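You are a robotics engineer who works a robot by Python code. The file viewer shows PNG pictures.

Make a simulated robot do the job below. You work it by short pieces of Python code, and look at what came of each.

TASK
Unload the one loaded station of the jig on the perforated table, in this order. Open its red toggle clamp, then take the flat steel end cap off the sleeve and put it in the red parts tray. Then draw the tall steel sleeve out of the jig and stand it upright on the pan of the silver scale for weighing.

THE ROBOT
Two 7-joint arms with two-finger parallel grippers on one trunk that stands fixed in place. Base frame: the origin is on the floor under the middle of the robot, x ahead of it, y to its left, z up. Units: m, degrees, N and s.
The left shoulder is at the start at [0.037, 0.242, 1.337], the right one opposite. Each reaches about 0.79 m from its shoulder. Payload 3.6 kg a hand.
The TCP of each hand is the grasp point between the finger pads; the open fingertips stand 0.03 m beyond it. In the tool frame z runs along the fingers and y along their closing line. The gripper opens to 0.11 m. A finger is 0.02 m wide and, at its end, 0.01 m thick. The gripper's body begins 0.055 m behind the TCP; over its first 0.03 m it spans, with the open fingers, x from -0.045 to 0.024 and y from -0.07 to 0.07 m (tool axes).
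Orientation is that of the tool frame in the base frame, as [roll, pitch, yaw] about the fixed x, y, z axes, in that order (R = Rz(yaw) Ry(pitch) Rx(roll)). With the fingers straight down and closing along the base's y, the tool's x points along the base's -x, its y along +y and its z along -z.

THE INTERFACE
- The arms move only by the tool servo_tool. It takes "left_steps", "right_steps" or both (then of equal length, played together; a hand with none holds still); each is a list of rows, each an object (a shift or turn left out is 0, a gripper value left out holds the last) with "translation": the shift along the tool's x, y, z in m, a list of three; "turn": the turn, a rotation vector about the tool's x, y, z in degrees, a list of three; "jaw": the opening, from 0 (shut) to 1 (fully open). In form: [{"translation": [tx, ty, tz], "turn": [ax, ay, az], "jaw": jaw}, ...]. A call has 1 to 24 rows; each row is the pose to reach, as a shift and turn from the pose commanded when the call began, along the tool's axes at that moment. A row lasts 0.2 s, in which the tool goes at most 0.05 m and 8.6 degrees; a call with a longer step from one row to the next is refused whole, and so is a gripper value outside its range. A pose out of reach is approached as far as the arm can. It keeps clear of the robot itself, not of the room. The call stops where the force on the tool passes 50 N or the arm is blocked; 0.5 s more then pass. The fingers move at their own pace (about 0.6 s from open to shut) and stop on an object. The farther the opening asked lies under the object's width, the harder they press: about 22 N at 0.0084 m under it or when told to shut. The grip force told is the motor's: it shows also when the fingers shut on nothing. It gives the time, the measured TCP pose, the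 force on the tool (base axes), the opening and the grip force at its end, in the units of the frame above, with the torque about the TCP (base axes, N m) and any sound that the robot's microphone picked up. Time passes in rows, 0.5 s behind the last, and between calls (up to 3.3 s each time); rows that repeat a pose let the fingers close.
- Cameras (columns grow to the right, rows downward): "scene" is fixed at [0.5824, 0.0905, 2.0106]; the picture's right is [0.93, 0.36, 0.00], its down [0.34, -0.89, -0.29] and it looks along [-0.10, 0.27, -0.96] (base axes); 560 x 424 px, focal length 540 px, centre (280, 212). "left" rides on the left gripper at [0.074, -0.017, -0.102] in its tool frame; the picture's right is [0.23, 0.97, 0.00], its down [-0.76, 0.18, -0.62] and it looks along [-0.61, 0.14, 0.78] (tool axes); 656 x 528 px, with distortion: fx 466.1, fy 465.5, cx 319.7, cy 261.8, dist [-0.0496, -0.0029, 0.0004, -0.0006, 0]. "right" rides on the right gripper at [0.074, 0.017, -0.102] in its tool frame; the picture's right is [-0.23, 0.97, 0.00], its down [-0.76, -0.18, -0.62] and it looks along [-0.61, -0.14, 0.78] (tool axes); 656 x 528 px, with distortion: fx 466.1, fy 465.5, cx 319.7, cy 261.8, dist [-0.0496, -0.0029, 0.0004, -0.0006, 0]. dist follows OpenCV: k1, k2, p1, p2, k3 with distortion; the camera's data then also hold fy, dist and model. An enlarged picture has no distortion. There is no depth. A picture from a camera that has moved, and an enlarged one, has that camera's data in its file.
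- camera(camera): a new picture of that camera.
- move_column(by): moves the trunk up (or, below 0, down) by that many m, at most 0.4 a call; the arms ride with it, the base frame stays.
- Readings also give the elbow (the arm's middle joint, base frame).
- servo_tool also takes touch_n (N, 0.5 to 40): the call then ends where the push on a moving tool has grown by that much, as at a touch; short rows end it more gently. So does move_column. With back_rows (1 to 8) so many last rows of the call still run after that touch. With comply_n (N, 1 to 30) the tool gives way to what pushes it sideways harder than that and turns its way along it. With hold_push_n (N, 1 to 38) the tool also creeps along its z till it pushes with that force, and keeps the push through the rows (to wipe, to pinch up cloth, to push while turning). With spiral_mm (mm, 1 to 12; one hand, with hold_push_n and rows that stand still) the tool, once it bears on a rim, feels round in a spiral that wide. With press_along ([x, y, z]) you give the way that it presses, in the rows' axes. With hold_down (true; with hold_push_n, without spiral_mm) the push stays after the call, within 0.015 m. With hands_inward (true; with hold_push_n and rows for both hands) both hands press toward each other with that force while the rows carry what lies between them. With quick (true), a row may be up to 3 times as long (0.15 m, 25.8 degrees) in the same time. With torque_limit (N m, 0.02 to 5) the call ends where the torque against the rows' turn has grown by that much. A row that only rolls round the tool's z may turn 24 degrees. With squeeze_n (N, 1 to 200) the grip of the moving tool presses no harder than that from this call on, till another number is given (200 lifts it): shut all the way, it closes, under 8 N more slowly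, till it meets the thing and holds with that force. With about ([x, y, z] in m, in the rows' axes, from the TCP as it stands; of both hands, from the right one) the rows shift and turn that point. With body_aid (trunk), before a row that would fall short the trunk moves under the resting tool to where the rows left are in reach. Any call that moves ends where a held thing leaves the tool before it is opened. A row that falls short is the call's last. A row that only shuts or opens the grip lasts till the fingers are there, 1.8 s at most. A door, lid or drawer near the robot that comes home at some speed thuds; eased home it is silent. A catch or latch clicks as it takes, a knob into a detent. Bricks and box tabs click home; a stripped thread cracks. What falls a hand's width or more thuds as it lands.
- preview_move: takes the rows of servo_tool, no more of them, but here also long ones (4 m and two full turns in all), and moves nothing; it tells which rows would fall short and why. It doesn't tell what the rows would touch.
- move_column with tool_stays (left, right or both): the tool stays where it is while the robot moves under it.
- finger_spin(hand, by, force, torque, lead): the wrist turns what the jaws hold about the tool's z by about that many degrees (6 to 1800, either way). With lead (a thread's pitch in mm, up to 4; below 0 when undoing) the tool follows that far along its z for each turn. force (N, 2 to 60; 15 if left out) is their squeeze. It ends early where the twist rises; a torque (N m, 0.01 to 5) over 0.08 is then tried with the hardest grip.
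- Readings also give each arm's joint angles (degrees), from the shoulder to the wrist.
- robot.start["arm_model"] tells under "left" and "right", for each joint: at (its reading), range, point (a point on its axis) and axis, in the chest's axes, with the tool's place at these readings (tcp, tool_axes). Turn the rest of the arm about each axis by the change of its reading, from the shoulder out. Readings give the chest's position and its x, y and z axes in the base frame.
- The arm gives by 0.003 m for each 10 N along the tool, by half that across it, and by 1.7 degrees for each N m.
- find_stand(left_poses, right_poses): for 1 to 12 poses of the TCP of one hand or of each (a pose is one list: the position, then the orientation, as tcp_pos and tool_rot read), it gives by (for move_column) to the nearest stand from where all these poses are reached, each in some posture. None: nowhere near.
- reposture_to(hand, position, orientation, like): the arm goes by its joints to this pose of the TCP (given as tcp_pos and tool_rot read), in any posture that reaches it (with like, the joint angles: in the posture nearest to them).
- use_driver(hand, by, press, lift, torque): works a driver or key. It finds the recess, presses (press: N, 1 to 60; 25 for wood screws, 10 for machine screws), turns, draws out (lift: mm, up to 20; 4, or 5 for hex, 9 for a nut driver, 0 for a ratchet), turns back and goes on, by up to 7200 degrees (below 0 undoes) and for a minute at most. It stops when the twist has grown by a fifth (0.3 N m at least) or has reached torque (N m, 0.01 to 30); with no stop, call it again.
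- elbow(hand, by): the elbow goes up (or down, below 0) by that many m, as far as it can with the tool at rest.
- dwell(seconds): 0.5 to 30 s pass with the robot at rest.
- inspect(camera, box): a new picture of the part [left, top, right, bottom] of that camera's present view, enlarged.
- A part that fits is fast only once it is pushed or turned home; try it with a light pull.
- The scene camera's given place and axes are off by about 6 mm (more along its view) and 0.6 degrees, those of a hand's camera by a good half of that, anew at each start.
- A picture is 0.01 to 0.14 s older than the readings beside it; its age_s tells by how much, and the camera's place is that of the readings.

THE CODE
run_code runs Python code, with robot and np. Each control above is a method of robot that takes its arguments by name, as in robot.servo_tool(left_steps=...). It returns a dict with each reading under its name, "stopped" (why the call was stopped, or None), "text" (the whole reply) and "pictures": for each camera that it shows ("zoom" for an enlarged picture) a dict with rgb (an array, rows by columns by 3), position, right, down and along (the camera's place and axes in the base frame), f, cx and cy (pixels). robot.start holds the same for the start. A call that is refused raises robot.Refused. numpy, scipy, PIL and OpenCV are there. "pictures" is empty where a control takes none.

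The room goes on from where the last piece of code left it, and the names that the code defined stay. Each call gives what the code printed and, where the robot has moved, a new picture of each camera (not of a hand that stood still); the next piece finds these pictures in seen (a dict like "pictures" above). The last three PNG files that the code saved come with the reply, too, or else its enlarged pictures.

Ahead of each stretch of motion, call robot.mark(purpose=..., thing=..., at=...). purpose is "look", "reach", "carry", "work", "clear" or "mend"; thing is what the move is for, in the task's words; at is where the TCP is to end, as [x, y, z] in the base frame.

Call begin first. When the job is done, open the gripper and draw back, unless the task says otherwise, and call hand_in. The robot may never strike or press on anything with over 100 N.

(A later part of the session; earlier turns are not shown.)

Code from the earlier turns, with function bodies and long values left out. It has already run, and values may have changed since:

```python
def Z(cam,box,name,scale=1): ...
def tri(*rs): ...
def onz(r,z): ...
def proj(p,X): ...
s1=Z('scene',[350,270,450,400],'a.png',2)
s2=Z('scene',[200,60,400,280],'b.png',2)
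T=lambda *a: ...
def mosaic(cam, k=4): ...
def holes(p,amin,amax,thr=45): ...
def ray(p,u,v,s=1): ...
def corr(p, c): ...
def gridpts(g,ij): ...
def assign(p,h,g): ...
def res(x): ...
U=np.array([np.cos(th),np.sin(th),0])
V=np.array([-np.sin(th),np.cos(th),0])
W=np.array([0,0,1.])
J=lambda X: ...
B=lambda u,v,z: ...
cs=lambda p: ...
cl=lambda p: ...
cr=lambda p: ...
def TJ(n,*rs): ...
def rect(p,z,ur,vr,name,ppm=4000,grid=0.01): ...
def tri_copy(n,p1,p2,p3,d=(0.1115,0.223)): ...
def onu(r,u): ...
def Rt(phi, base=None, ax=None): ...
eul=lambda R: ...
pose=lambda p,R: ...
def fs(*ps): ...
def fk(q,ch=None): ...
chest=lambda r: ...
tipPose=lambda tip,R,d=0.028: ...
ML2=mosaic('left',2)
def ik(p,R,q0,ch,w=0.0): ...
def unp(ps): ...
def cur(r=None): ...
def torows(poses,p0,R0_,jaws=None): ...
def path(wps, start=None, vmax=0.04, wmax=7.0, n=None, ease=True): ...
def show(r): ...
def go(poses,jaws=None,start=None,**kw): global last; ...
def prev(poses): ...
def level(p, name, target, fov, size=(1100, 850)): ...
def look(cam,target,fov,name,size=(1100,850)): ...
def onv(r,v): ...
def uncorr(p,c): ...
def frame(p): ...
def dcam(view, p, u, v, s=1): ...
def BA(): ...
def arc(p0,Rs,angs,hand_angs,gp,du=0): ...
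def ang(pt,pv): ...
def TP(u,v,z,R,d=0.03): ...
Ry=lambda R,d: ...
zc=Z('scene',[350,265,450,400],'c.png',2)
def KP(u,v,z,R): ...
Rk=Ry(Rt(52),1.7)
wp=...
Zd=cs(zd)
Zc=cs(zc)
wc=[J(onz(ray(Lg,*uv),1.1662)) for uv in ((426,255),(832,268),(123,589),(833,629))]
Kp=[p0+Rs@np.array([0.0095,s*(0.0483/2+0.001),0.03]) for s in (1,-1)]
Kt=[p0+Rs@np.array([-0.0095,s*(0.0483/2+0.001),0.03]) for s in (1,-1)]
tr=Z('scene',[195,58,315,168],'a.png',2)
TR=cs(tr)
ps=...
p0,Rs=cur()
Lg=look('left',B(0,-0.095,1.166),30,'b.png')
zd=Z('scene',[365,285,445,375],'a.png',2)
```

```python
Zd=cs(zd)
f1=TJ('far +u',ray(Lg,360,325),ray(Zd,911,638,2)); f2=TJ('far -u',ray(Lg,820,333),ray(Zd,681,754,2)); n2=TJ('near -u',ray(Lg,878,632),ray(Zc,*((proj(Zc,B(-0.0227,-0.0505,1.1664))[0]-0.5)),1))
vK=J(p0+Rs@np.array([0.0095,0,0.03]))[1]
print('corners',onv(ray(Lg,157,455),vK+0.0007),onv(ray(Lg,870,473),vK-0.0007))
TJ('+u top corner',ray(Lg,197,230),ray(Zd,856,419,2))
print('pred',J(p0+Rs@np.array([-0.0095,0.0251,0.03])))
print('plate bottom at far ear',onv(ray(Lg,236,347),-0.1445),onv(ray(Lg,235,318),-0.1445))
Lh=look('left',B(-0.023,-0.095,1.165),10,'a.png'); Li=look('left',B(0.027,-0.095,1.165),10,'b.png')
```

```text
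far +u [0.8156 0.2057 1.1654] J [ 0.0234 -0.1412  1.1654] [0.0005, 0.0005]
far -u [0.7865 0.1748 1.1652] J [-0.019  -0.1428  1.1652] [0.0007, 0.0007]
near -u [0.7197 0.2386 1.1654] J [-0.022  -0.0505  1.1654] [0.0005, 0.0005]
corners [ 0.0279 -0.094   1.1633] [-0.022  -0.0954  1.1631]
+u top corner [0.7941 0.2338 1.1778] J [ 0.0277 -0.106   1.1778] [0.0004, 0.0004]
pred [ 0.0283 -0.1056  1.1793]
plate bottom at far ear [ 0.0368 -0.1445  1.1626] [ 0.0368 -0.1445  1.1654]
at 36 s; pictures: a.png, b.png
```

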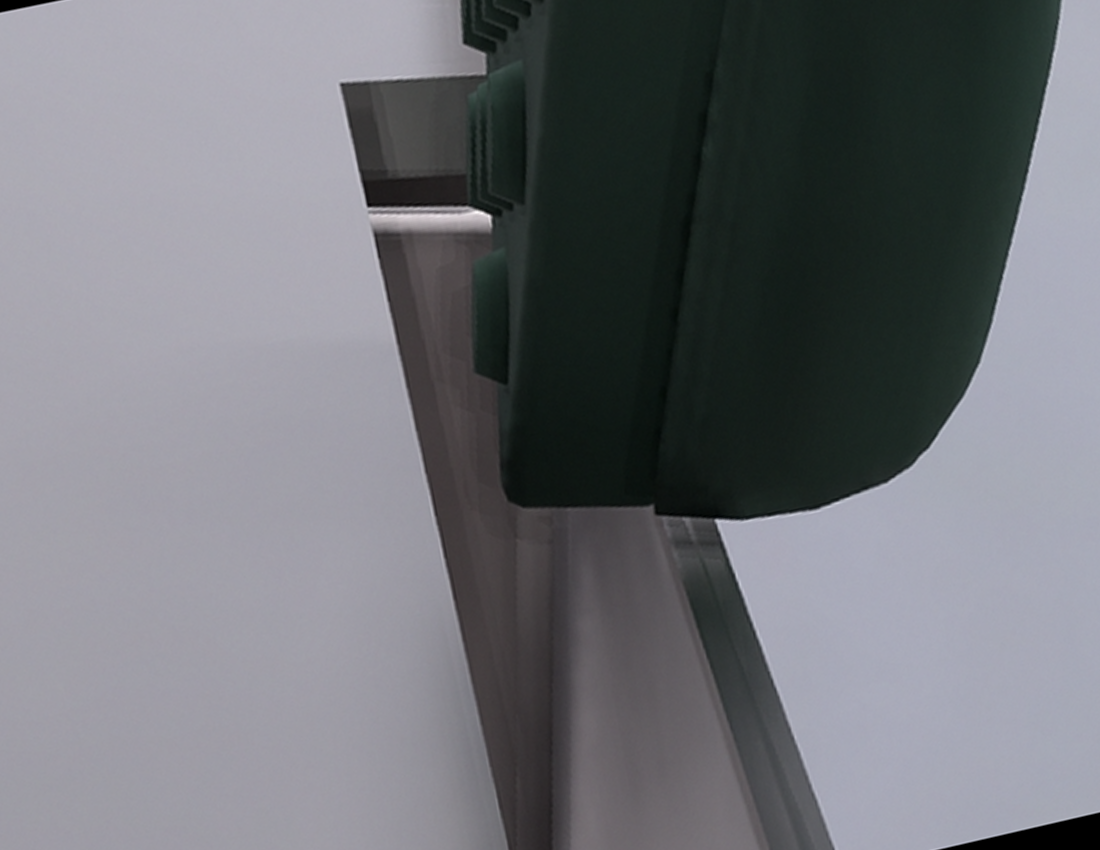

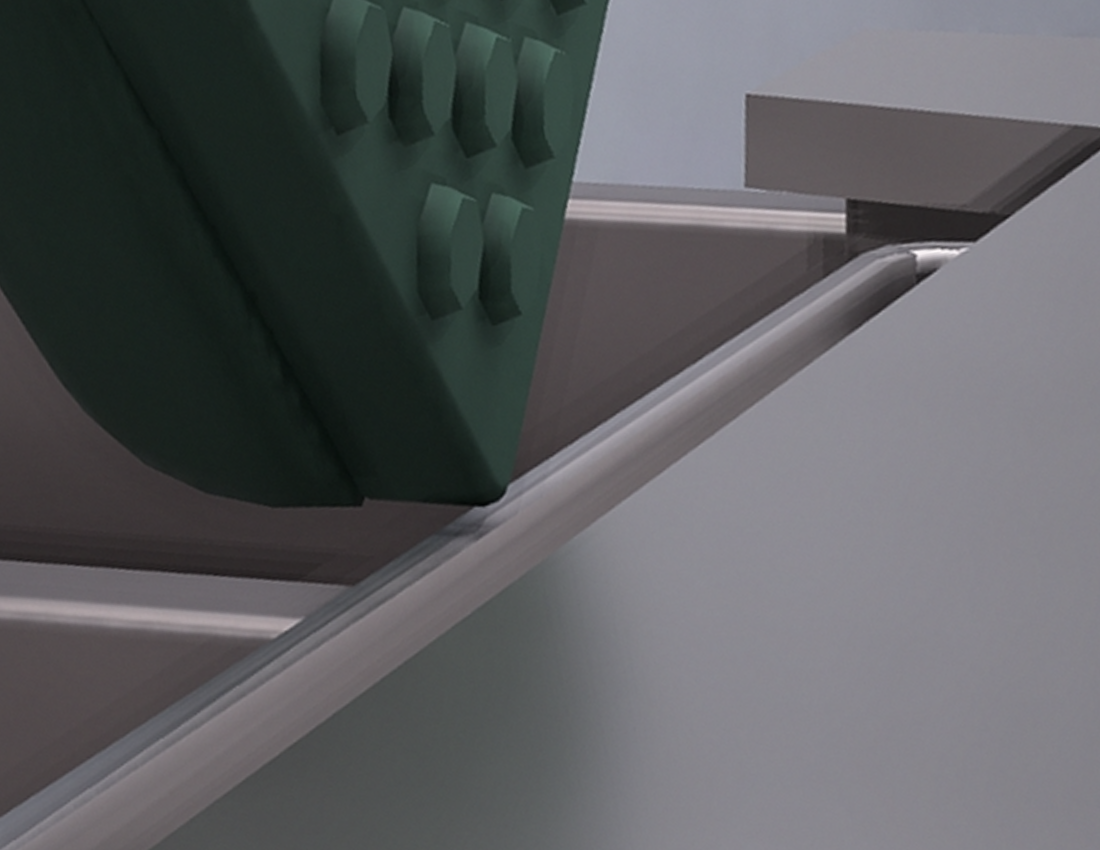

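```python
p0,Rs=cur()
d0=-0.0012*U-0.0004*W
ps=[(p0+d0,Rs)]*3+[(p0+d0+dz*W,Rs) for dz in (0.002,0.006,0.012,0.018,0.022)]
robot.mark(purpose='carry',thing='flat steel end cap',at=[float(v) for v in ps[-1][0]])
go(ps,jaws=[0.43,0,0]+[0]*5,squeeze_n=16)
p0,Rs=cur(); print('K',J(p0+Rs@np.array([0.0095,0,0.03])))
Lg=look('left',p0+Rs@np.array([0.0095,0,0.03]),45,'b.png')
zd=Z('scene',[365,285,445,375],'a.png',2)
```

```text
stopped None | J [-0.0006 -0.0771  1.2102] rot [-179.9, 52.0, 135.9] | F(u,v,z) [ 0.1  0.6 -1.7] T [ 0.06 -0.03  0.  ] | w 0.0415 gf 13.4 | q [119.5, 22.3, -74.7, 27.7, 134.2, -85.9, -12.1] chest [0.0767, -0.0008, 1.1218]
["left joints allow a turn about the tool's z of: [160.0, -190.0]"]
K [-0.0002 -0.0949  1.1842]
at 38 s; pictures: scene, left, b.png, a.png
```

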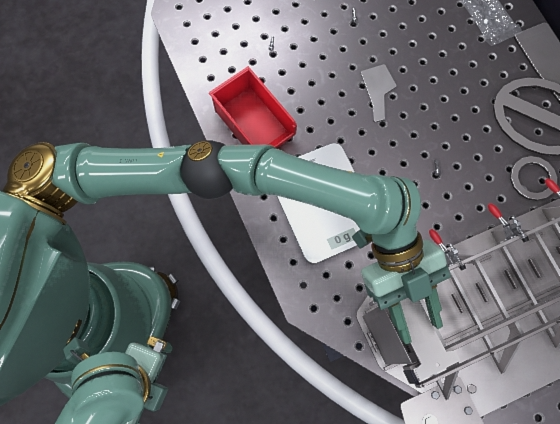

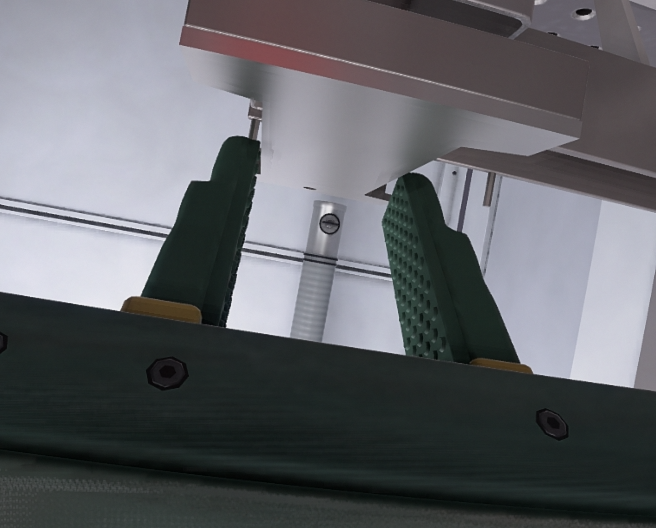

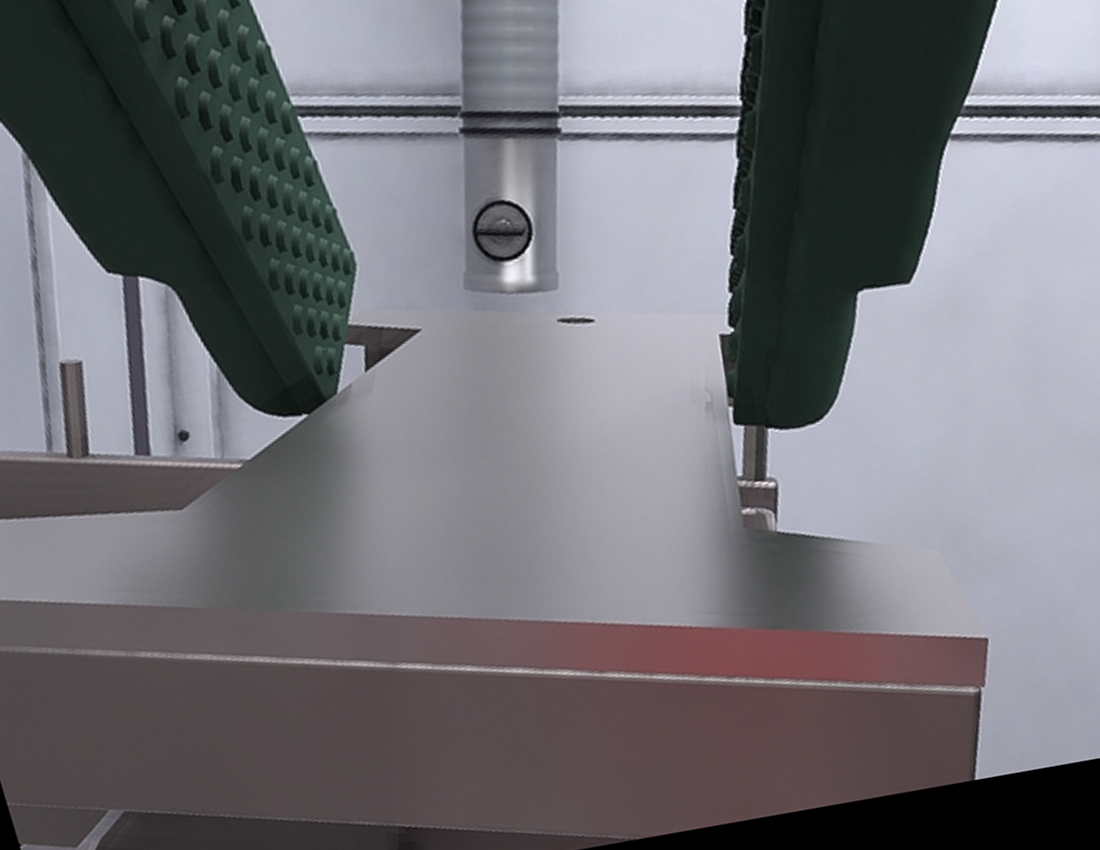

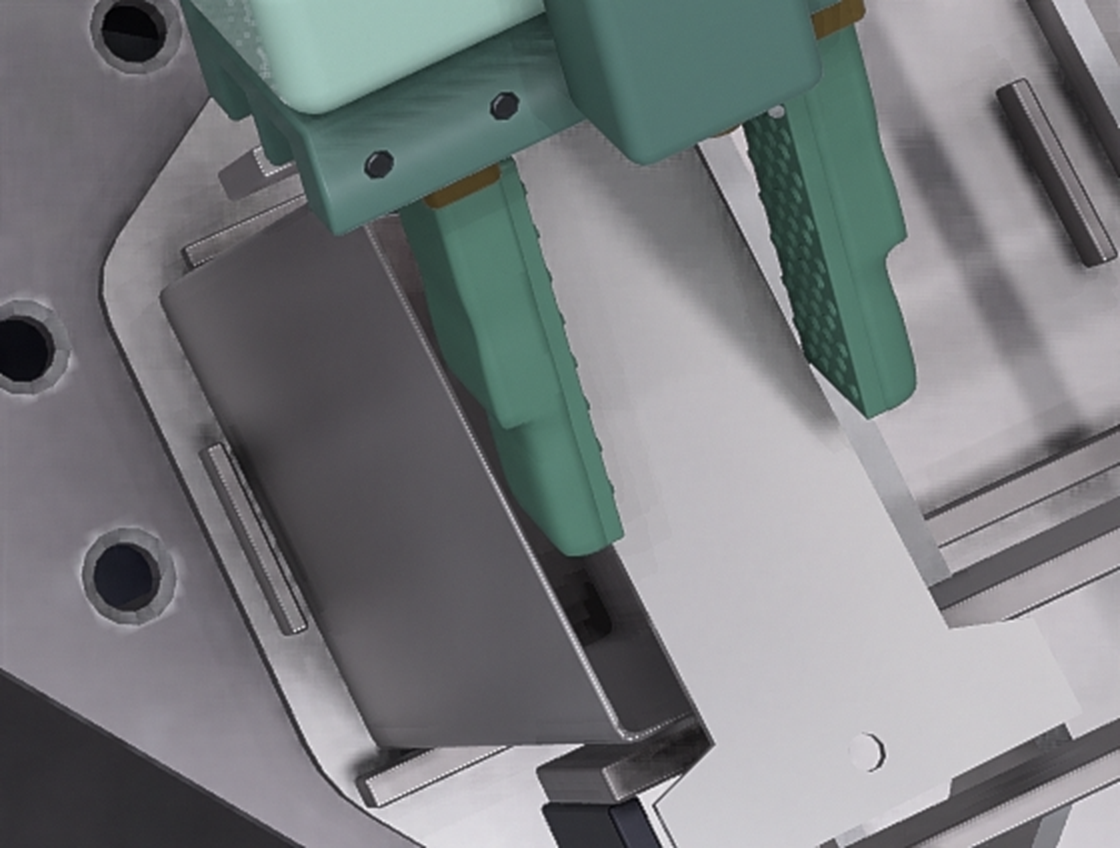

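```python
zf=0.951
fbR=J(onz(ray(TR,526,230,2),zf)); ffR=J(onz(ray(TR,806,560,2),zf)); fbLm=J(onz(ray(TR,316,370,2),zf))
print(fbR,ffR,np.linalg.norm(fbR-ffR),fbLm)
for z in (1.015,1.02,1.025,1.03): 
    a_,b_=J(onz(ray(TR,511,88,2),z)),J(onz(ray(TR,234,277,2),z)); print(z,a_,b_,np.linalg.norm(a_-b_))
print('foot L',J(onz(ray(TR,260,424,2),0.948)))
re=lambda p,old,new: corr(uncorr(p,old),new)
S2n=cs(s2); M2n=cl(ML2)
TJ('lip R',ray(S2n,543,285,2),ray(M2n,1088,398)); TJ('rim front L top',ray(S2n,402,352,2),ray(M2n,922,193)); TJ('floor front R',ray(TR,806,560,2),ray(M2n,1118,292))
d=(fbR-ffR)[:2]; d/=np.linalg.norm(d); print(d,np.degrees(np.arctan2(-d[0],d[1])))
```

```text
[-0.0404  0.5049  0.951 ] [-0.0073  0.3796  0.951 ] 0.12956504241993433 [-0.1117  0.4872  0.951 ]
1.015 [-0.0386  0.5122  1.015 ] [-0.1282  0.4883  1.015 ] 0.09277543186774963
1.02 [-0.0395  0.5093  1.02  ] [-0.1287  0.4856  1.02  ] 0.09231246017385611
1.025 [-0.0404  0.5064  1.025 ] [-0.1291  0.4828  1.025 ] 0.09184948847996238
1.03 [-0.0413  0.5036  1.03  ] [-0.1296  0.4801  1.03  ] 0.09138651678606867
foot L [-0.1321  0.4792  0.948 ]
lip R [0.4523 0.5438 0.9796] J [0.0012 0.3546 0.9796] [0.001, 0.001]
rim front L top [0.4036 0.464  1.0195] J [-0.0894  0.3318  1.0195] [0.0003, 0.0003]
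floor front R [0.4289 0.5549 0.9524] J [-0.0076  0.379   0.9524] [0.0001, 0.0001]
[-0.2553  0.9669] 14.788612238638072
at 38 s; pictures: none, as the robot has not moved
```

```python
dT=np.array([-0.2553,0.9669]); nT=np.array([0.9669,0.2553]); fT=np.array([-0.0513,0.368])
def TK(s,z,phi,lat=0): 
    uv=fT+s*dT+lat*nT; return KP(uv[0],uv[1],z,Ry(Rt(phi),14.8))
wp=[KP(0.0,-0.03,1.194,Ry(Rt(52),2)),KP(-0.012,0.10,1.192,Ry(Rt(50),4)),KP(-0.045,0.32,1.135,Ry(Rt(35),12)),TK(0.050,1.075,28)]
ps=path(wp,vmax=0.035,wmax=4); prev(ps[:21]+[TK(0.05,0.995,28),TK(0.06,0.965,28)]); print(len(ps))
print(np.array([J(p+R@np.array([0.0095,0,0.03])) for p,R in ps]))
robot.mark(purpose='carry',thing='flat steel end cap',at=[float(v) for v in TK(0.06,0.965,28)[0]])
go(ps)
p0,Rs=cur(); print('K',J(p0+Rs@np.array([0.0095,0,0.03])), 'target',J(ps[-1][0]))
tr2=Z('scene',[195,58,315,168],'a.png',2)
```

```text
21 every row is in reach
19
[[-0.0001 -0.0904  1.1852]
 [ 0.0003 -0.0768  1.188 ]
 [ 0.0005 -0.0542  1.1921]
 [-0.0003 -0.0227  1.194 ]
 [-0.0026  0.0121  1.1937]
 [-0.006   0.0472  1.1932]
 [-0.0099  0.0821  1.1925]
 [-0.014   0.1167  1.1911]
 [-0.0186  0.1517  1.1866]
 [-0.0235  0.187   1.1792]
 [-0.0287  0.2223  1.1695]
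 [-0.0342  0.257   1.1583]
 [-0.0399  0.2909  1.1461]
 [-0.0456  0.3234  1.1337]
 [-0.0514  0.3545  1.1181]
 [-0.0568  0.382   1.1004]
 [-0.0608  0.4012  1.0865]
 [-0.0633  0.4126  1.0779]
 [-0.0641  0.4163  1.075 ]]
stopped None | J [-0.0665  0.423   1.1059] rot [179.9, 28.1, 149.0] | F(u,v,z) [-0.6 -0.4 -1.1] T [-0.02  0.01 -0.01] | w 0.0415 gf 12.4 | q [122.8, 104.3, -74.1, 101.9, 152.3, -126.4, 17.8] chest [0.079, 0.0008, 1.1182]
["left joints allow a turn about the tool's z of: [200.0, -200.0]"]
K [-0.065   0.4174  1.075 ] target [-0.0655  0.4219  1.1059]
at 43 s; pictures: scene, left, a.png
```

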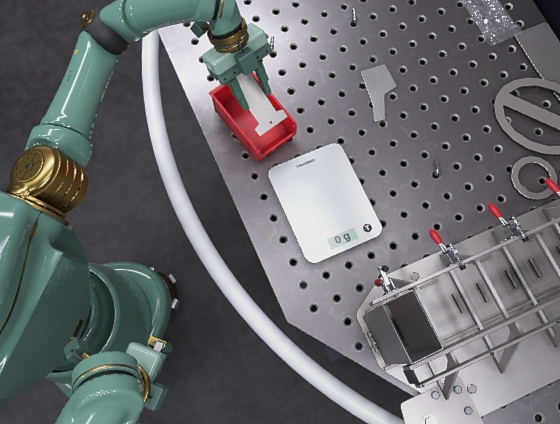

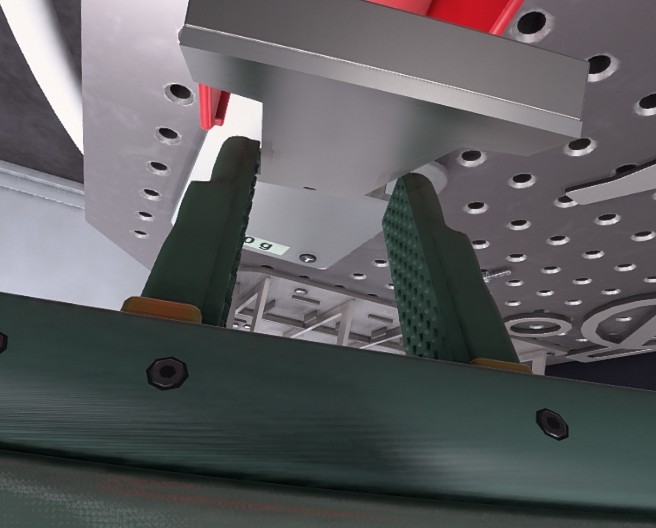

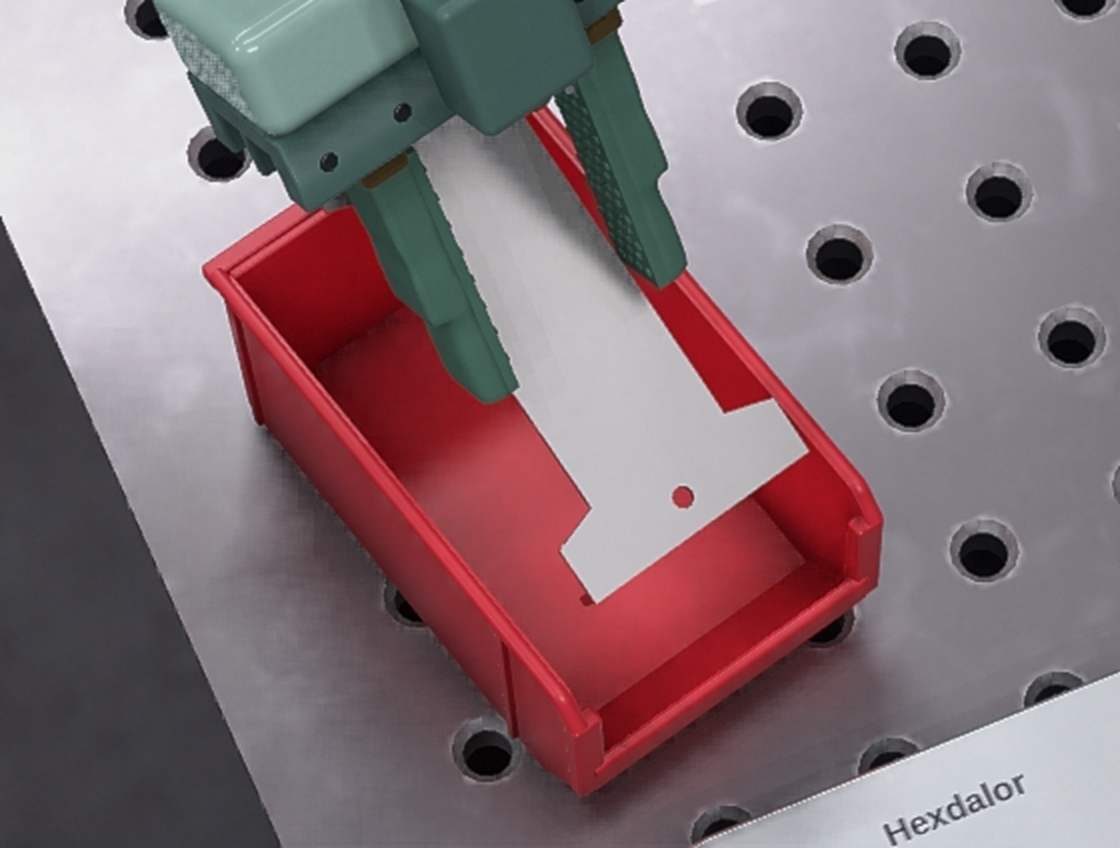

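```python
TR2=cs(tr2)
toT=lambda j: np.array([(j[:2]-fT)@dT,(j[:2]-fT)@nT,j[2]])
for uv in ((595,603),(808,451)): print(toT(J(onz(ray(TR2,*uv,2),1.0505))))
print('K',toT(J(p0+Rs@np.array([0.0095,0,0.03]))))
print('finger top corners',[toT(J(p0+Rs@np.array([-0.0095,s*0.0218,0.03]))) for s in (-1,1)],[toT(J(onz(ray(TR2,*uv,2),1.084))) for uv in ((519,388),(659,289))])
zs=Z('scene',[350,265,450,400],'c.png',2); ZS=cs(zs)
rect(ZS,1.163,(-0.09,0.07),(-0.18,0.04),'c.png',4500)
```

```text
[-0.0115 -0.0334  1.0505]
[-0.0113  0.035   1.0505]
K [ 0.0513 -0.0006  1.075 ]
finger top corners [array([ 0.0346, -0.0225,  1.0839]), array([0.0344, 0.0211, 1.0839])] [array([ 0.0333, -0.0216,  1.084 ]), array([0.0336, 0.0223, 1.084 ])]
at 43 s; pictures: c.png
```

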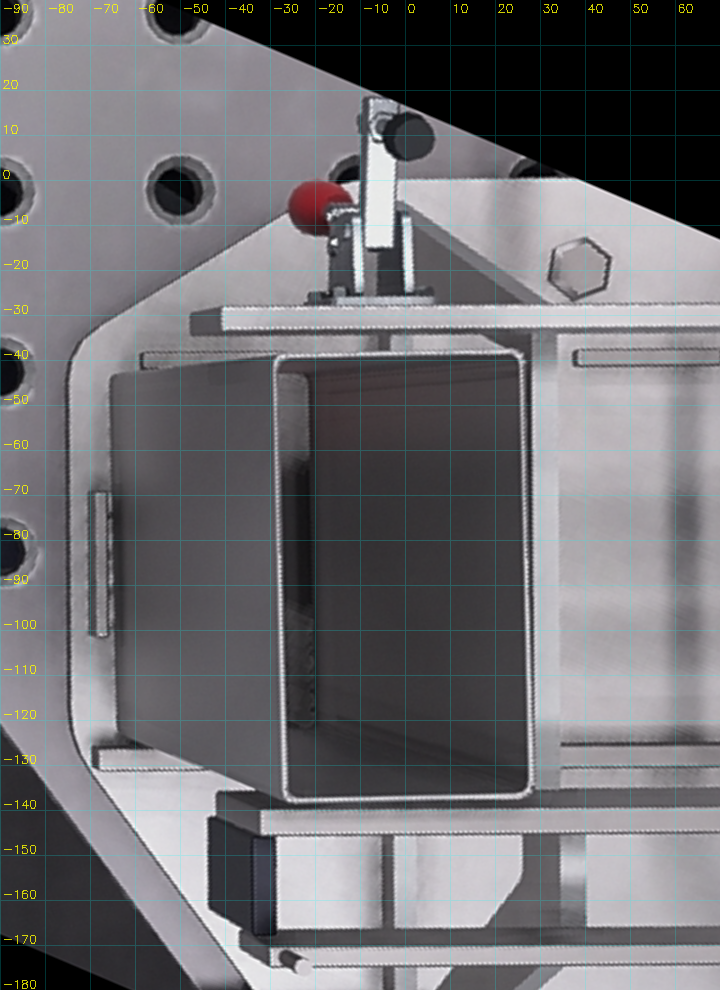

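```python
ps=path([TK(0.0505,1.003,28,-0.0005)],vmax=0.02)
go(ps)
ps=[TK(s,z,28,-0.0005) for s,z in ((0.0505,0.998),(0.051,0.993),(0.0535,0.987),(0.0565,0.980),(0.059,0.973),(0.0605,0.967))]
go(ps,touch_n=5,squeeze_n=9)
p0,Rs=cur(); print('K',toT(J(p0+Rs@np.array([0.0095,0,0.03]))))
tr2=Z('scene',[195,58,315,168],'a.png',2)
```

```text
stopped None | J [-0.0656  0.4213  1.0356] rot [179.8, 27.9, 149.7] | F(u,v,z) [ 0.4  0.4 -1.3] T [ 0.01 -0.01 -0.03] | w 0.0415 gf 12.7 | q [123.8, 110.7, -85.9, 107.3, 140.9, -110.8, 5.5] chest [0.0795, 0.0008, 1.1133]
["left joints allow a turn about the tool's z of: [190.0, -210.0]"]
stopped None | J [-0.0688  0.4323  0.9973] rot [179.9, 28.0, 149.1] | F(u,v,z) [ 0.  -0.6 -2. ] T [-0.03 -0.    0.  ] | w 0.0416 gf 9.3 | q [123.9, 114.7, -91.9, 109.0, 136.2, -104.2, -1.8] chest [0.0797, 0.0009, 1.1133]
["left joints allow a turn about the tool's z of: [190.0, -220.0]"]
K [ 0.061  -0.0005  0.9664]
at 46 s; pictures: scene, left, a.png
```

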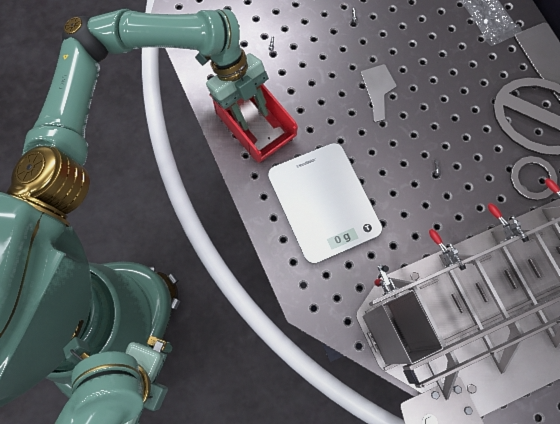

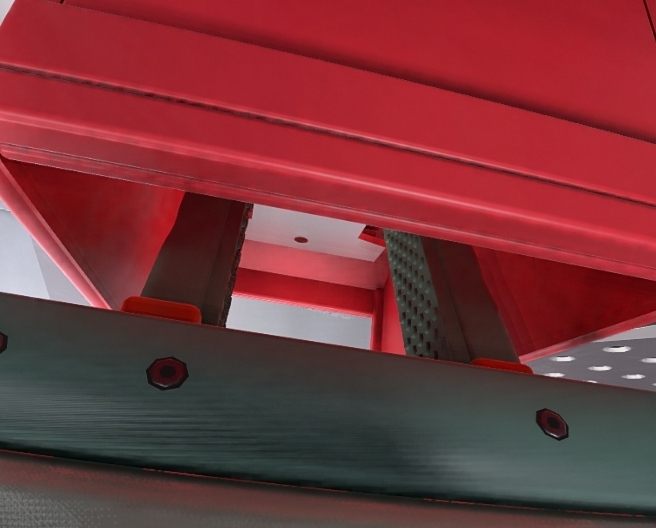

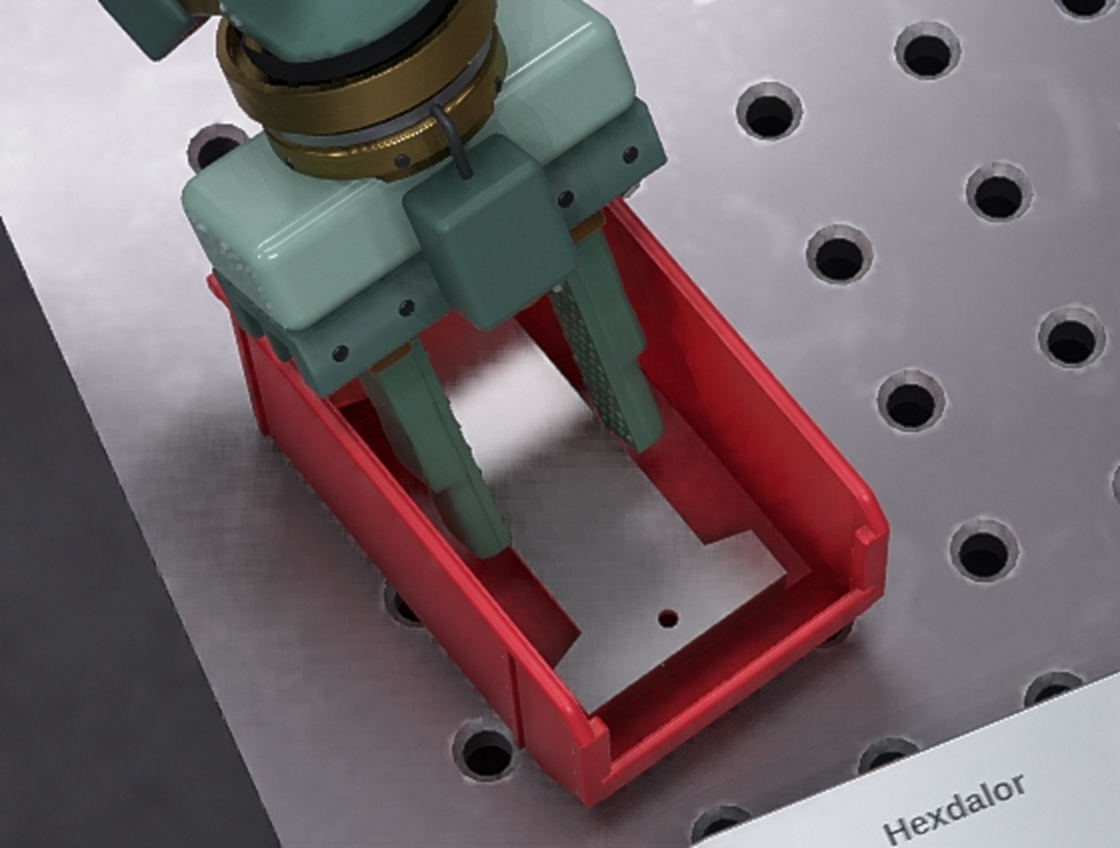

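```python
p0,Rs=cur()
ps=[(p0,Rs),(p0,Rs)]+path([TK(0.059,1.045,28,-0.0005)],vmax=0.022)
robot.mark(purpose='clear',thing='flat steel end cap',at=[float(v) for v in ps[-1][0]])
ps=ps[:-1]
Rg=Ry(Rt(52),1.3)
wp=[TK(0.059,1.02,28,-0.0005),TK(0.05,1.07,29),KP(-0.035,0.25,1.16,Ry(Rt(40),7)),KP(-0.003,0.04,1.205,Ry(Rt(50),2)),KP(0.0,-0.045,1.178,Rg),KP(0.0,-0.097,1.137,Rg)]
pp_=path(wp,vmax=0.044,wmax=5)
Ks=np.array([J(p+R@np.array([0.0095,0,0.03])) for p,R in pp_]); print(len(pp_)); print(Ks)
prev([(p0,Rs)]+pp_)
```

```text
20
[[-0.0673  0.4268  0.9715]
 [-0.0673  0.4265  0.9869]
 [-0.067   0.4253  1.0125]
 [-0.0657  0.4213  1.0501]
 [-0.0623  0.4094  1.0826]
 [-0.0568  0.381   1.1071]
 [-0.0498  0.3405  1.128 ]
 [-0.0423  0.2952  1.1453]
 [-0.0354  0.2524  1.1592]
 [-0.0287  0.213   1.1715]
 [-0.0216  0.1723  1.1833]
 [-0.0147  0.131   1.1935]
 [-0.0086  0.0897  1.201 ]
 [-0.0038  0.0491  1.2048]
 [-0.0011  0.0087  1.2003]
 [-0.0002 -0.0309  1.1848]
 [ 0.0002 -0.0617  1.1681]
 [ 0.0002 -0.0819  1.1519]
 [ 0.0001 -0.0933  1.1408]
 [ 0.     -0.097   1.137 ]]
21 every row is in reach
at 46 s; pictures: scene
```

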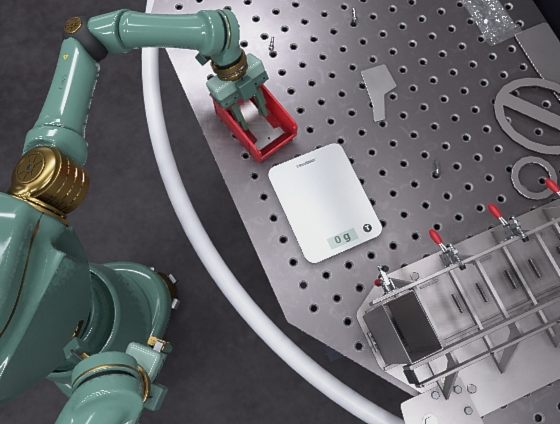

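```python
p0,Rs=cur()
ps=[(p0,Rs)]+path([TK(0.059,1.04,28,-0.0005)],vmax=0.025)
robot.mark(purpose='clear',thing='flat steel end cap',at=[float(v) for v in ps[-1][0]])
go(ps,jaws=[0.45]*len(ps),squeeze_n=200)
wp=[TK(0.04,1.085,30),KP(-0.035,0.25,1.16,Ry(Rt(40),7)),KP(-0.003,0.04,1.205,Ry(Rt(50),2)),KP(0.0,-0.045,1.178,Rg),KP(0.0,-0.097,1.137,Rg)]
ps=path(wp,vmax=0.044,wmax=5)
robot.mark(purpose='reach',thing='tall steel sleeve',at=[float(v) for v in ps[-1][0]])
go(ps,jaws=[0.45]+list(np.minimum(np.linspace(0.45,1.1,len(ps)-1),0.72)))
p0,Rs=cur(); print('K',J(p0+Rs@np.array([0.0095,0,0.03])))
tr2=Z('scene',[195,58,315,168],'a.png',2)
zd=Z('scene',[365,285,445,375],'c.png',2); Zd=cs(zd)
Lg=look('left',B(0,-0.07,1.16),50,'b.png')
```

```text
stopped None | J [-0.0673  0.4315  1.07  ] rot [179.9, 27.9, 149.2] | F(u,v,z) [-0.3 -0.3  0.1] T [ 0.03 -0.03 -0.04] | w 0.05 gf 0.1 | q [119.4, 108.8, -76.5, 104.3, 147.6, -118.2, 9.5] chest [0.0806, -0.0012, 1.1126]
["left joints allow a turn about the tool's z of: [200.0, -200.0]"]
stopped None | J [ 0.0004 -0.0782  1.1654] rot [-179.5, 52.2, 136.6] | F(u,v,z) [ 0.  -0.3 -0.6] T [-0.01  0.03 -0.01] | w 0.0795 gf 0.0 | q [110.0, 26.5, -59.0, 40.2, 119.3, -85.3, -6.7] chest [0.0793, 0.0002, 1.1158]
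["left joints allow a turn about the tool's z of: [170.0, -190.0]"]
K [ 0.0008 -0.0961  1.1395]
at 51 s; pictures: scene, left, a.png, c.png, b.png
```

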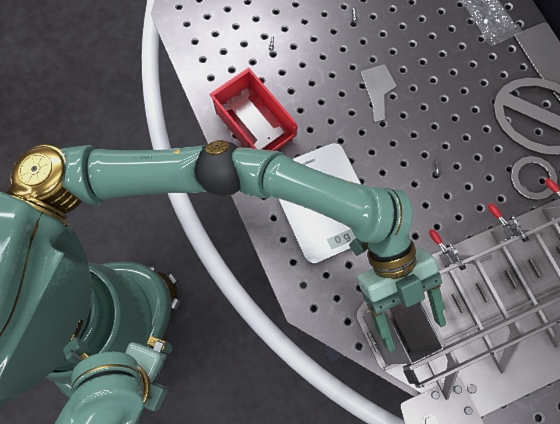

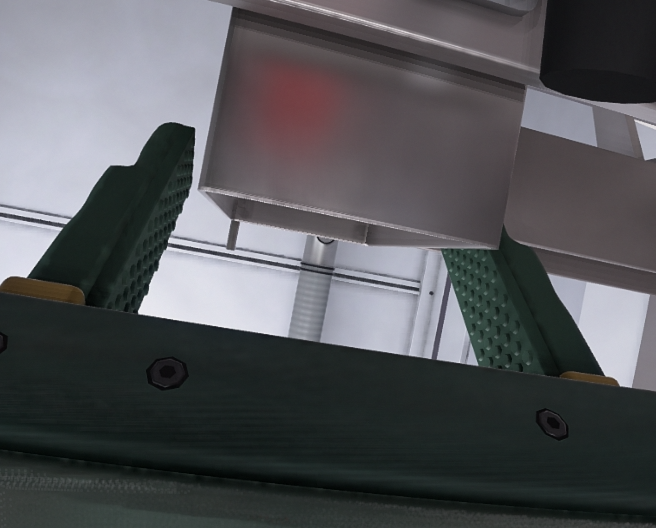

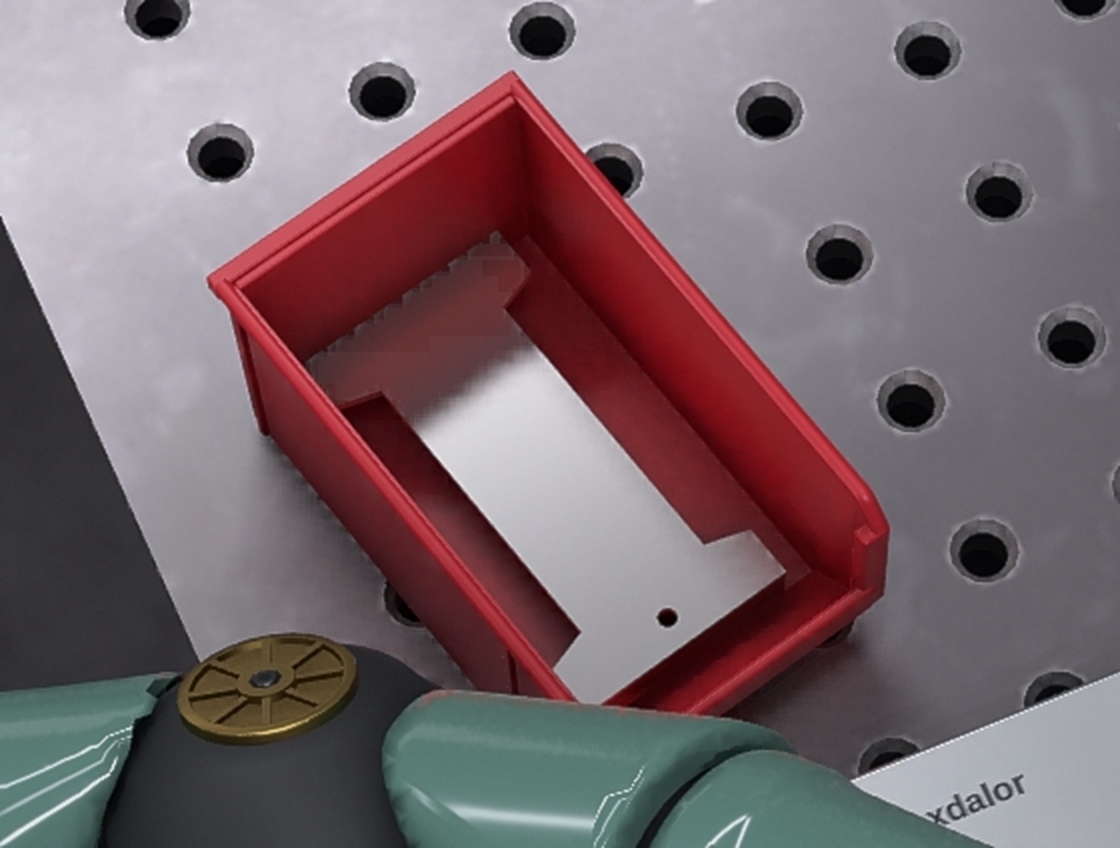

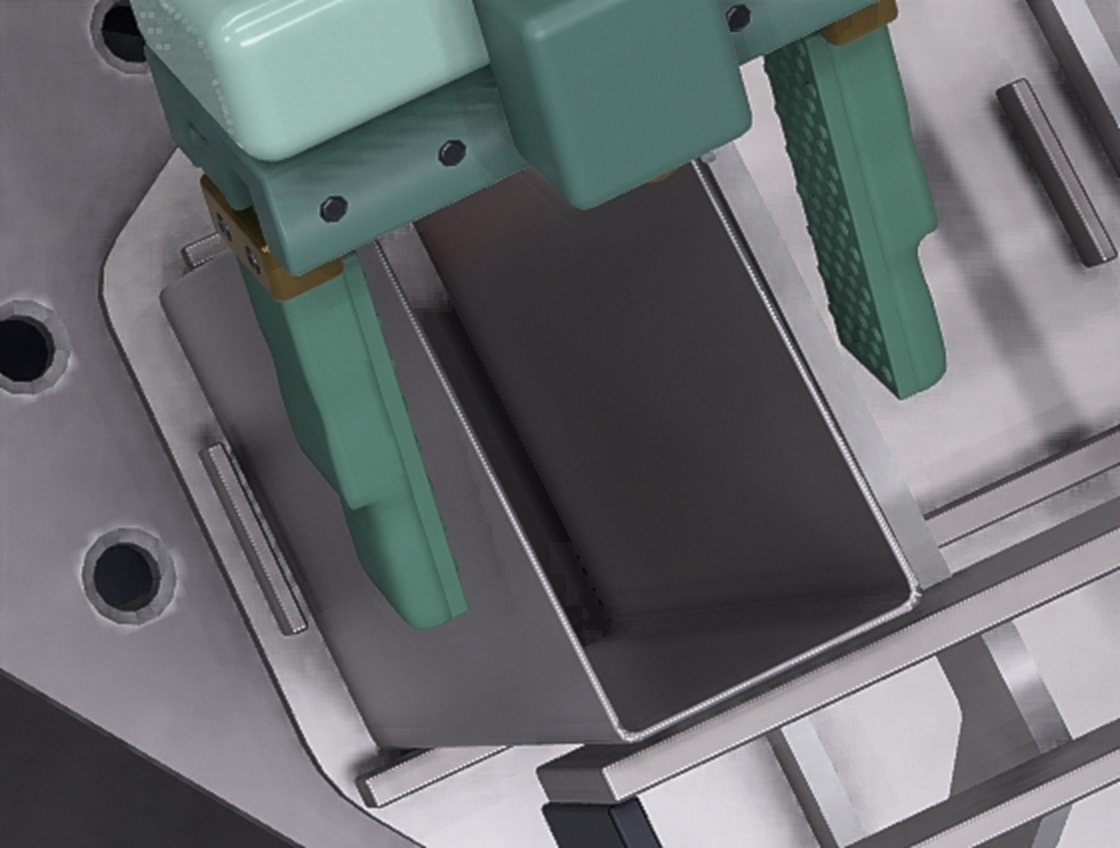

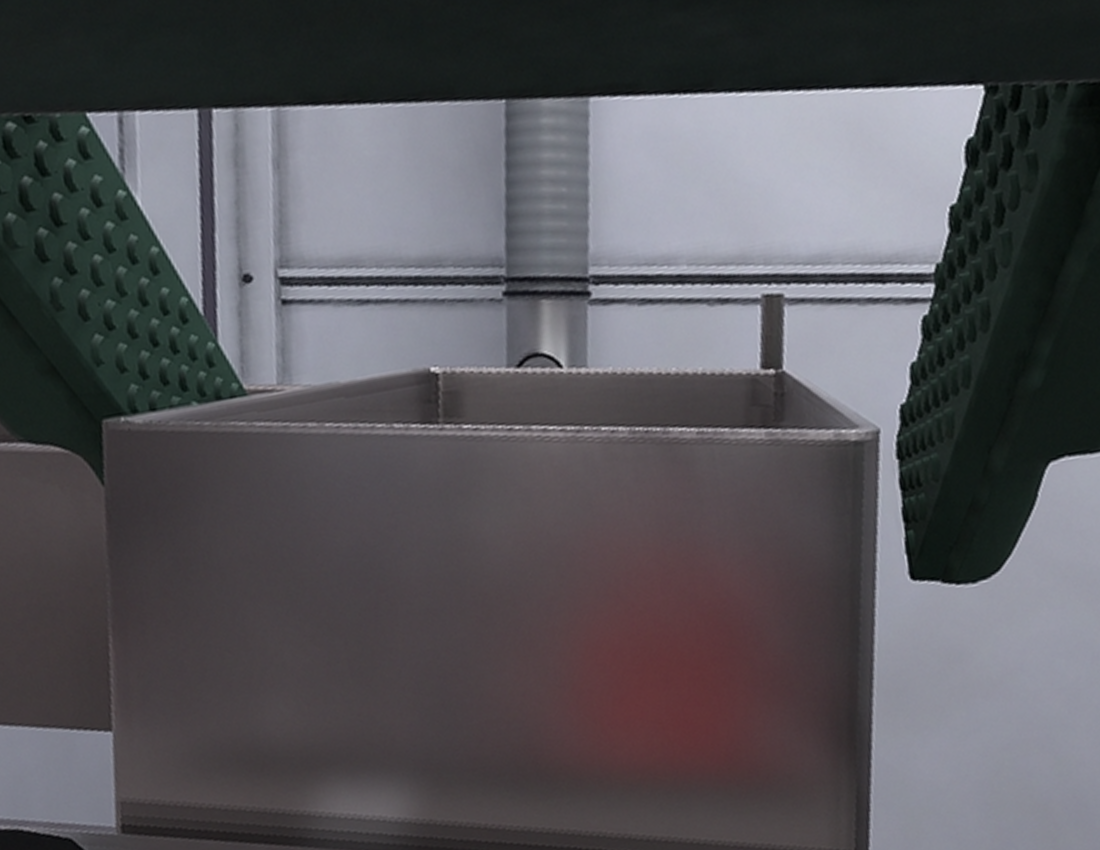

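```python
print(onv(ray(Lg,105,425),-0.0385),onv(ray(Lg,878,432),-0.0405))
print(onv(ray(Lg,430,369),-0.136),onv(ray(Lg,784,372),-0.137))
print('finger',onv(ray(Lg,910,578),-0.097),J(p0+Rs@np.array([0.0095,-0.0408,0.03])))
print('scene fingers',[J(onz(ray(Zd,*uv,2),1.1545)) for uv in ((467,610),(901,399))],[J(p0+Rs@np.array([-0.0095,s*0.0408,0.03])) for s in (-1,1)])
print('y axis',Rs[:,1]@U,Rs[:,1]@V,Rs[2,1])
```

```text
[ 0.0282 -0.0385  1.1623] [-0.0275 -0.0405  1.1625]
[ 0.0296 -0.136   1.1624] [-0.0245 -0.137   1.1623]
finger [-0.0378 -0.097   1.1404] [-0.04   -0.0973  1.1397]
scene fingers [array([-0.0393, -0.1096,  1.1545]), array([ 0.0425, -0.1074,  1.1545])] [array([-0.0396, -0.1089,  1.1547]), array([ 0.042 , -0.1065,  1.1543])]
y axis 0.9995429823607285 0.029752636372453144 -0.005348555160906543
at 51 s; pictures: none, as the robot has not moved
```

```python
p0,Rs=cur(); Rg=Ry(Rt(52.2),1.5)
g0=KP(-0.0005,-0.0965,1.138,Rg); pg_=g0[0]
ps=[g0,g0,g0]+[(pg_+dz*W+dv*V,Rg) for dz,dv in ((0.002,0),(0.006,0),(0.012,0.0005),(0.020,0.0015),(0.027,0.002),(0.031,0.002))]
robot.mark(purpose='carry',thing='tall steel sleeve',at=[float(v) for v in ps[-1][0]])
go(ps+[ps[-1]],jaws=[0.62]+[0]*9)
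p0,Rs=cur(); print('K',J(p0+Rs@np.array([0.0095,0,0.03])))
zs=Z('scene',[350,265,450,400],'c.png',2); ZS=cs(zs)
Lg=look('left',B(0,-0.07,1.18),50,'b.png')
```

```text
stopped None | J [-0.     -0.0795  1.1932] rot [179.9, 52.0, 135.7] | F(u,v,z) [ 0.4 -0.3 -6. ] T [ 0.06 -0.02  0.02] | w 0.0561 gf 21.7 | q [114.2, 23.0, -58.0, 33.1, 120.0, -89.3, -7.8] chest [0.0802, 0.0013, 1.116]
["left joints allow a turn about the tool's z of: [160.0, -190.0]"]
K [ 0.0004 -0.0973  1.1672]
at 54 s; pictures: scene, left, c.png, b.png
```

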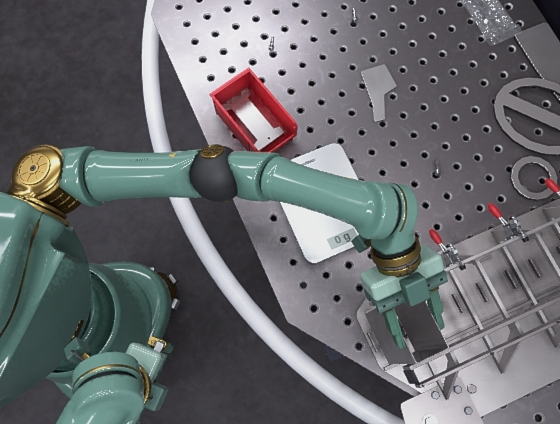

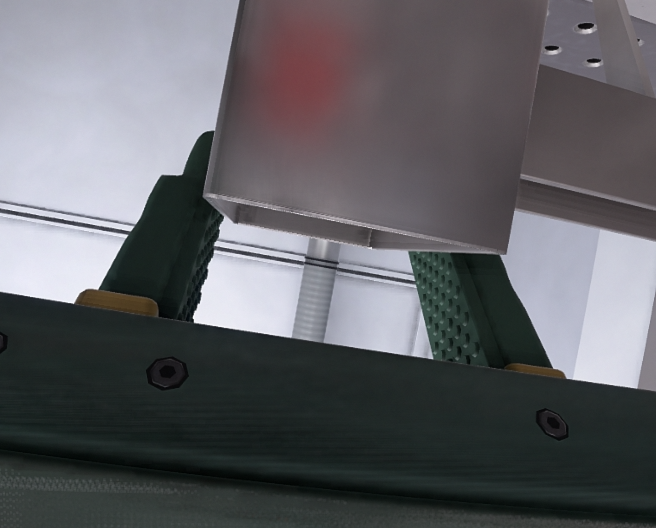

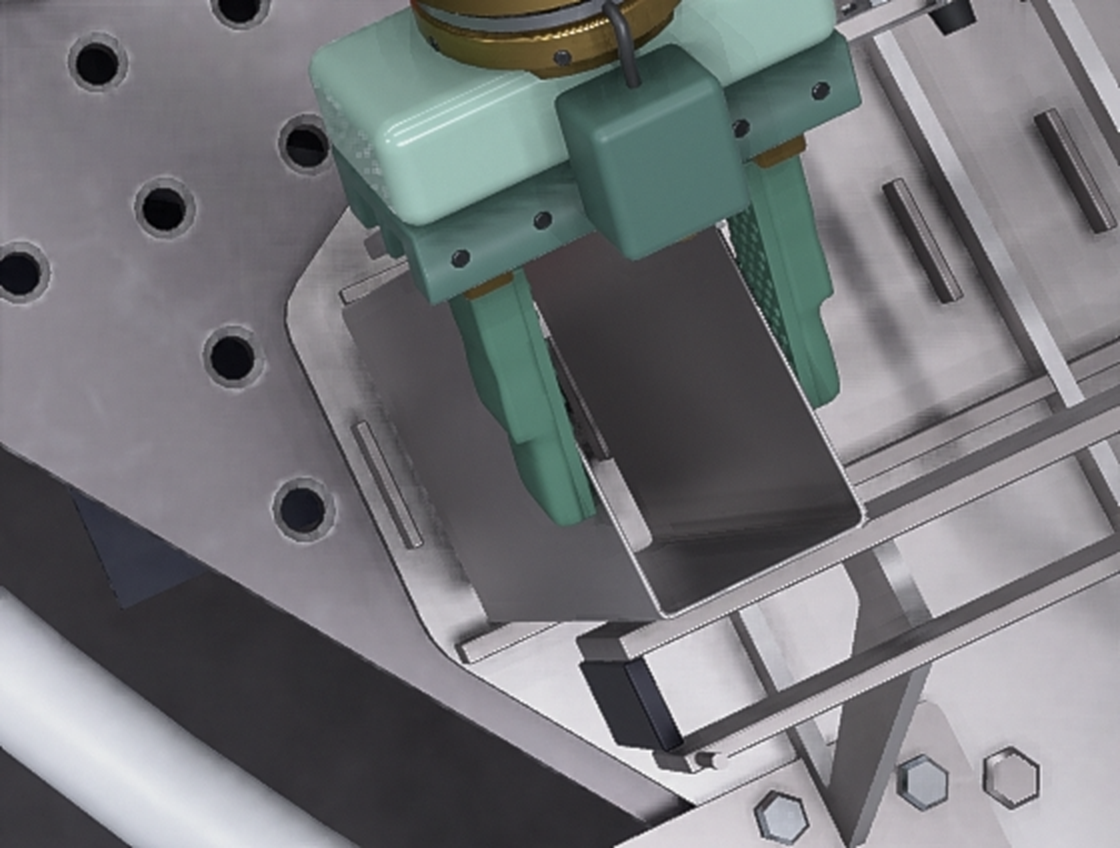

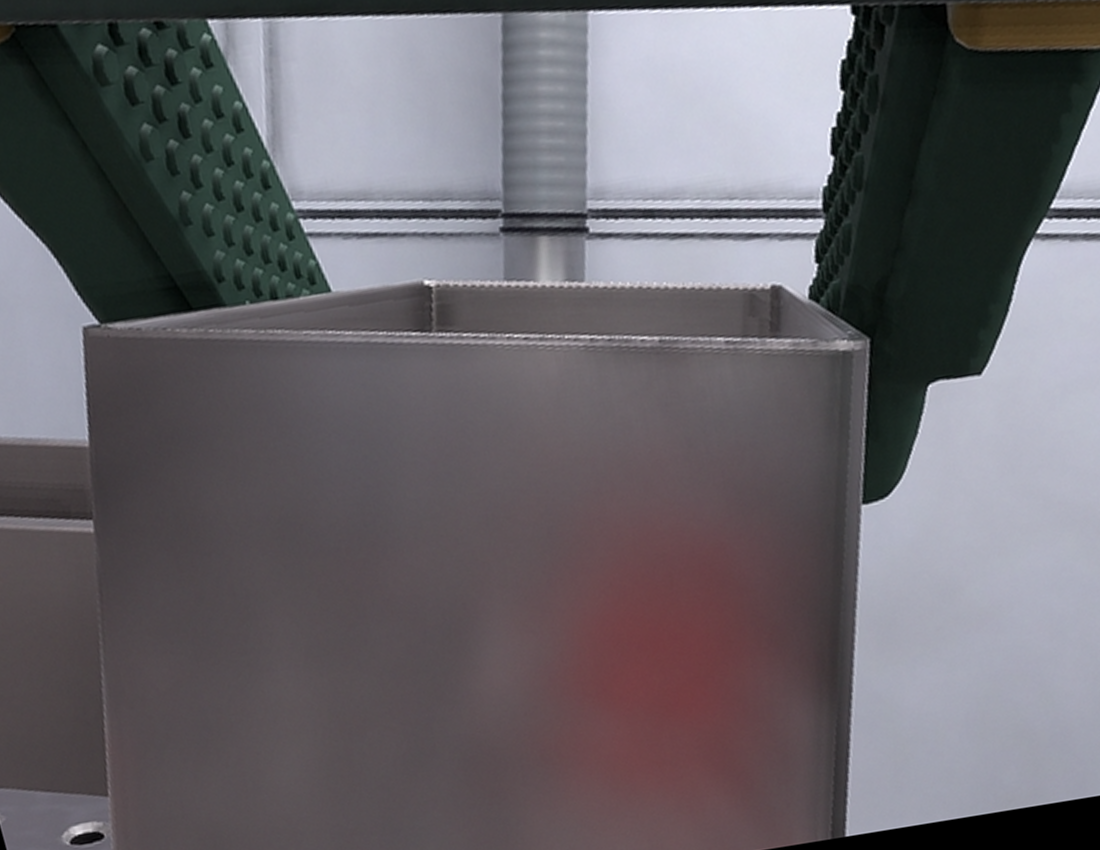

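```python
TJ('far -u top',ray(Lg,779,286),ray(ZS,663,617,2)); TJ('far +u top',ray(Lg,424,282),ray(ZS,864,522,2))
print('bottom',J(onz(ray(ZS,342,311,2),0.987)),J(onz(ray(ZS,490,621,2),0.987)))
print('near top',onv(ray(Lg,84,327),-0.038),onv(ray(Lg,869,342),-0.0395))
ZS0=cs(s1)
rect(ZS,1.1486,(-0.09,0.07),(-0.18,0.04),'c.png',4500)
Sn=cs(s2)
rect(Sn,0.967,(-0.12,0.12),(0.05,0.33),'a.png',3000,0.02)
```

```text
far -u top [0.7785 0.1745 1.1903] J [-0.025  -0.1374  1.1903] [0.0014, 0.0014]
far +u top [0.8161 0.213  1.1906] J [ 0.0289 -0.1363  1.1906] [0.0015, 0.0015]
bottom [-0.0275 -0.0392  0.987 ] [-0.0263 -0.1371  0.987 ]
near top [ 0.0294 -0.038   1.1916] [-0.0267 -0.0395  1.1912]
at 54 s; pictures: c.png, a.png
```

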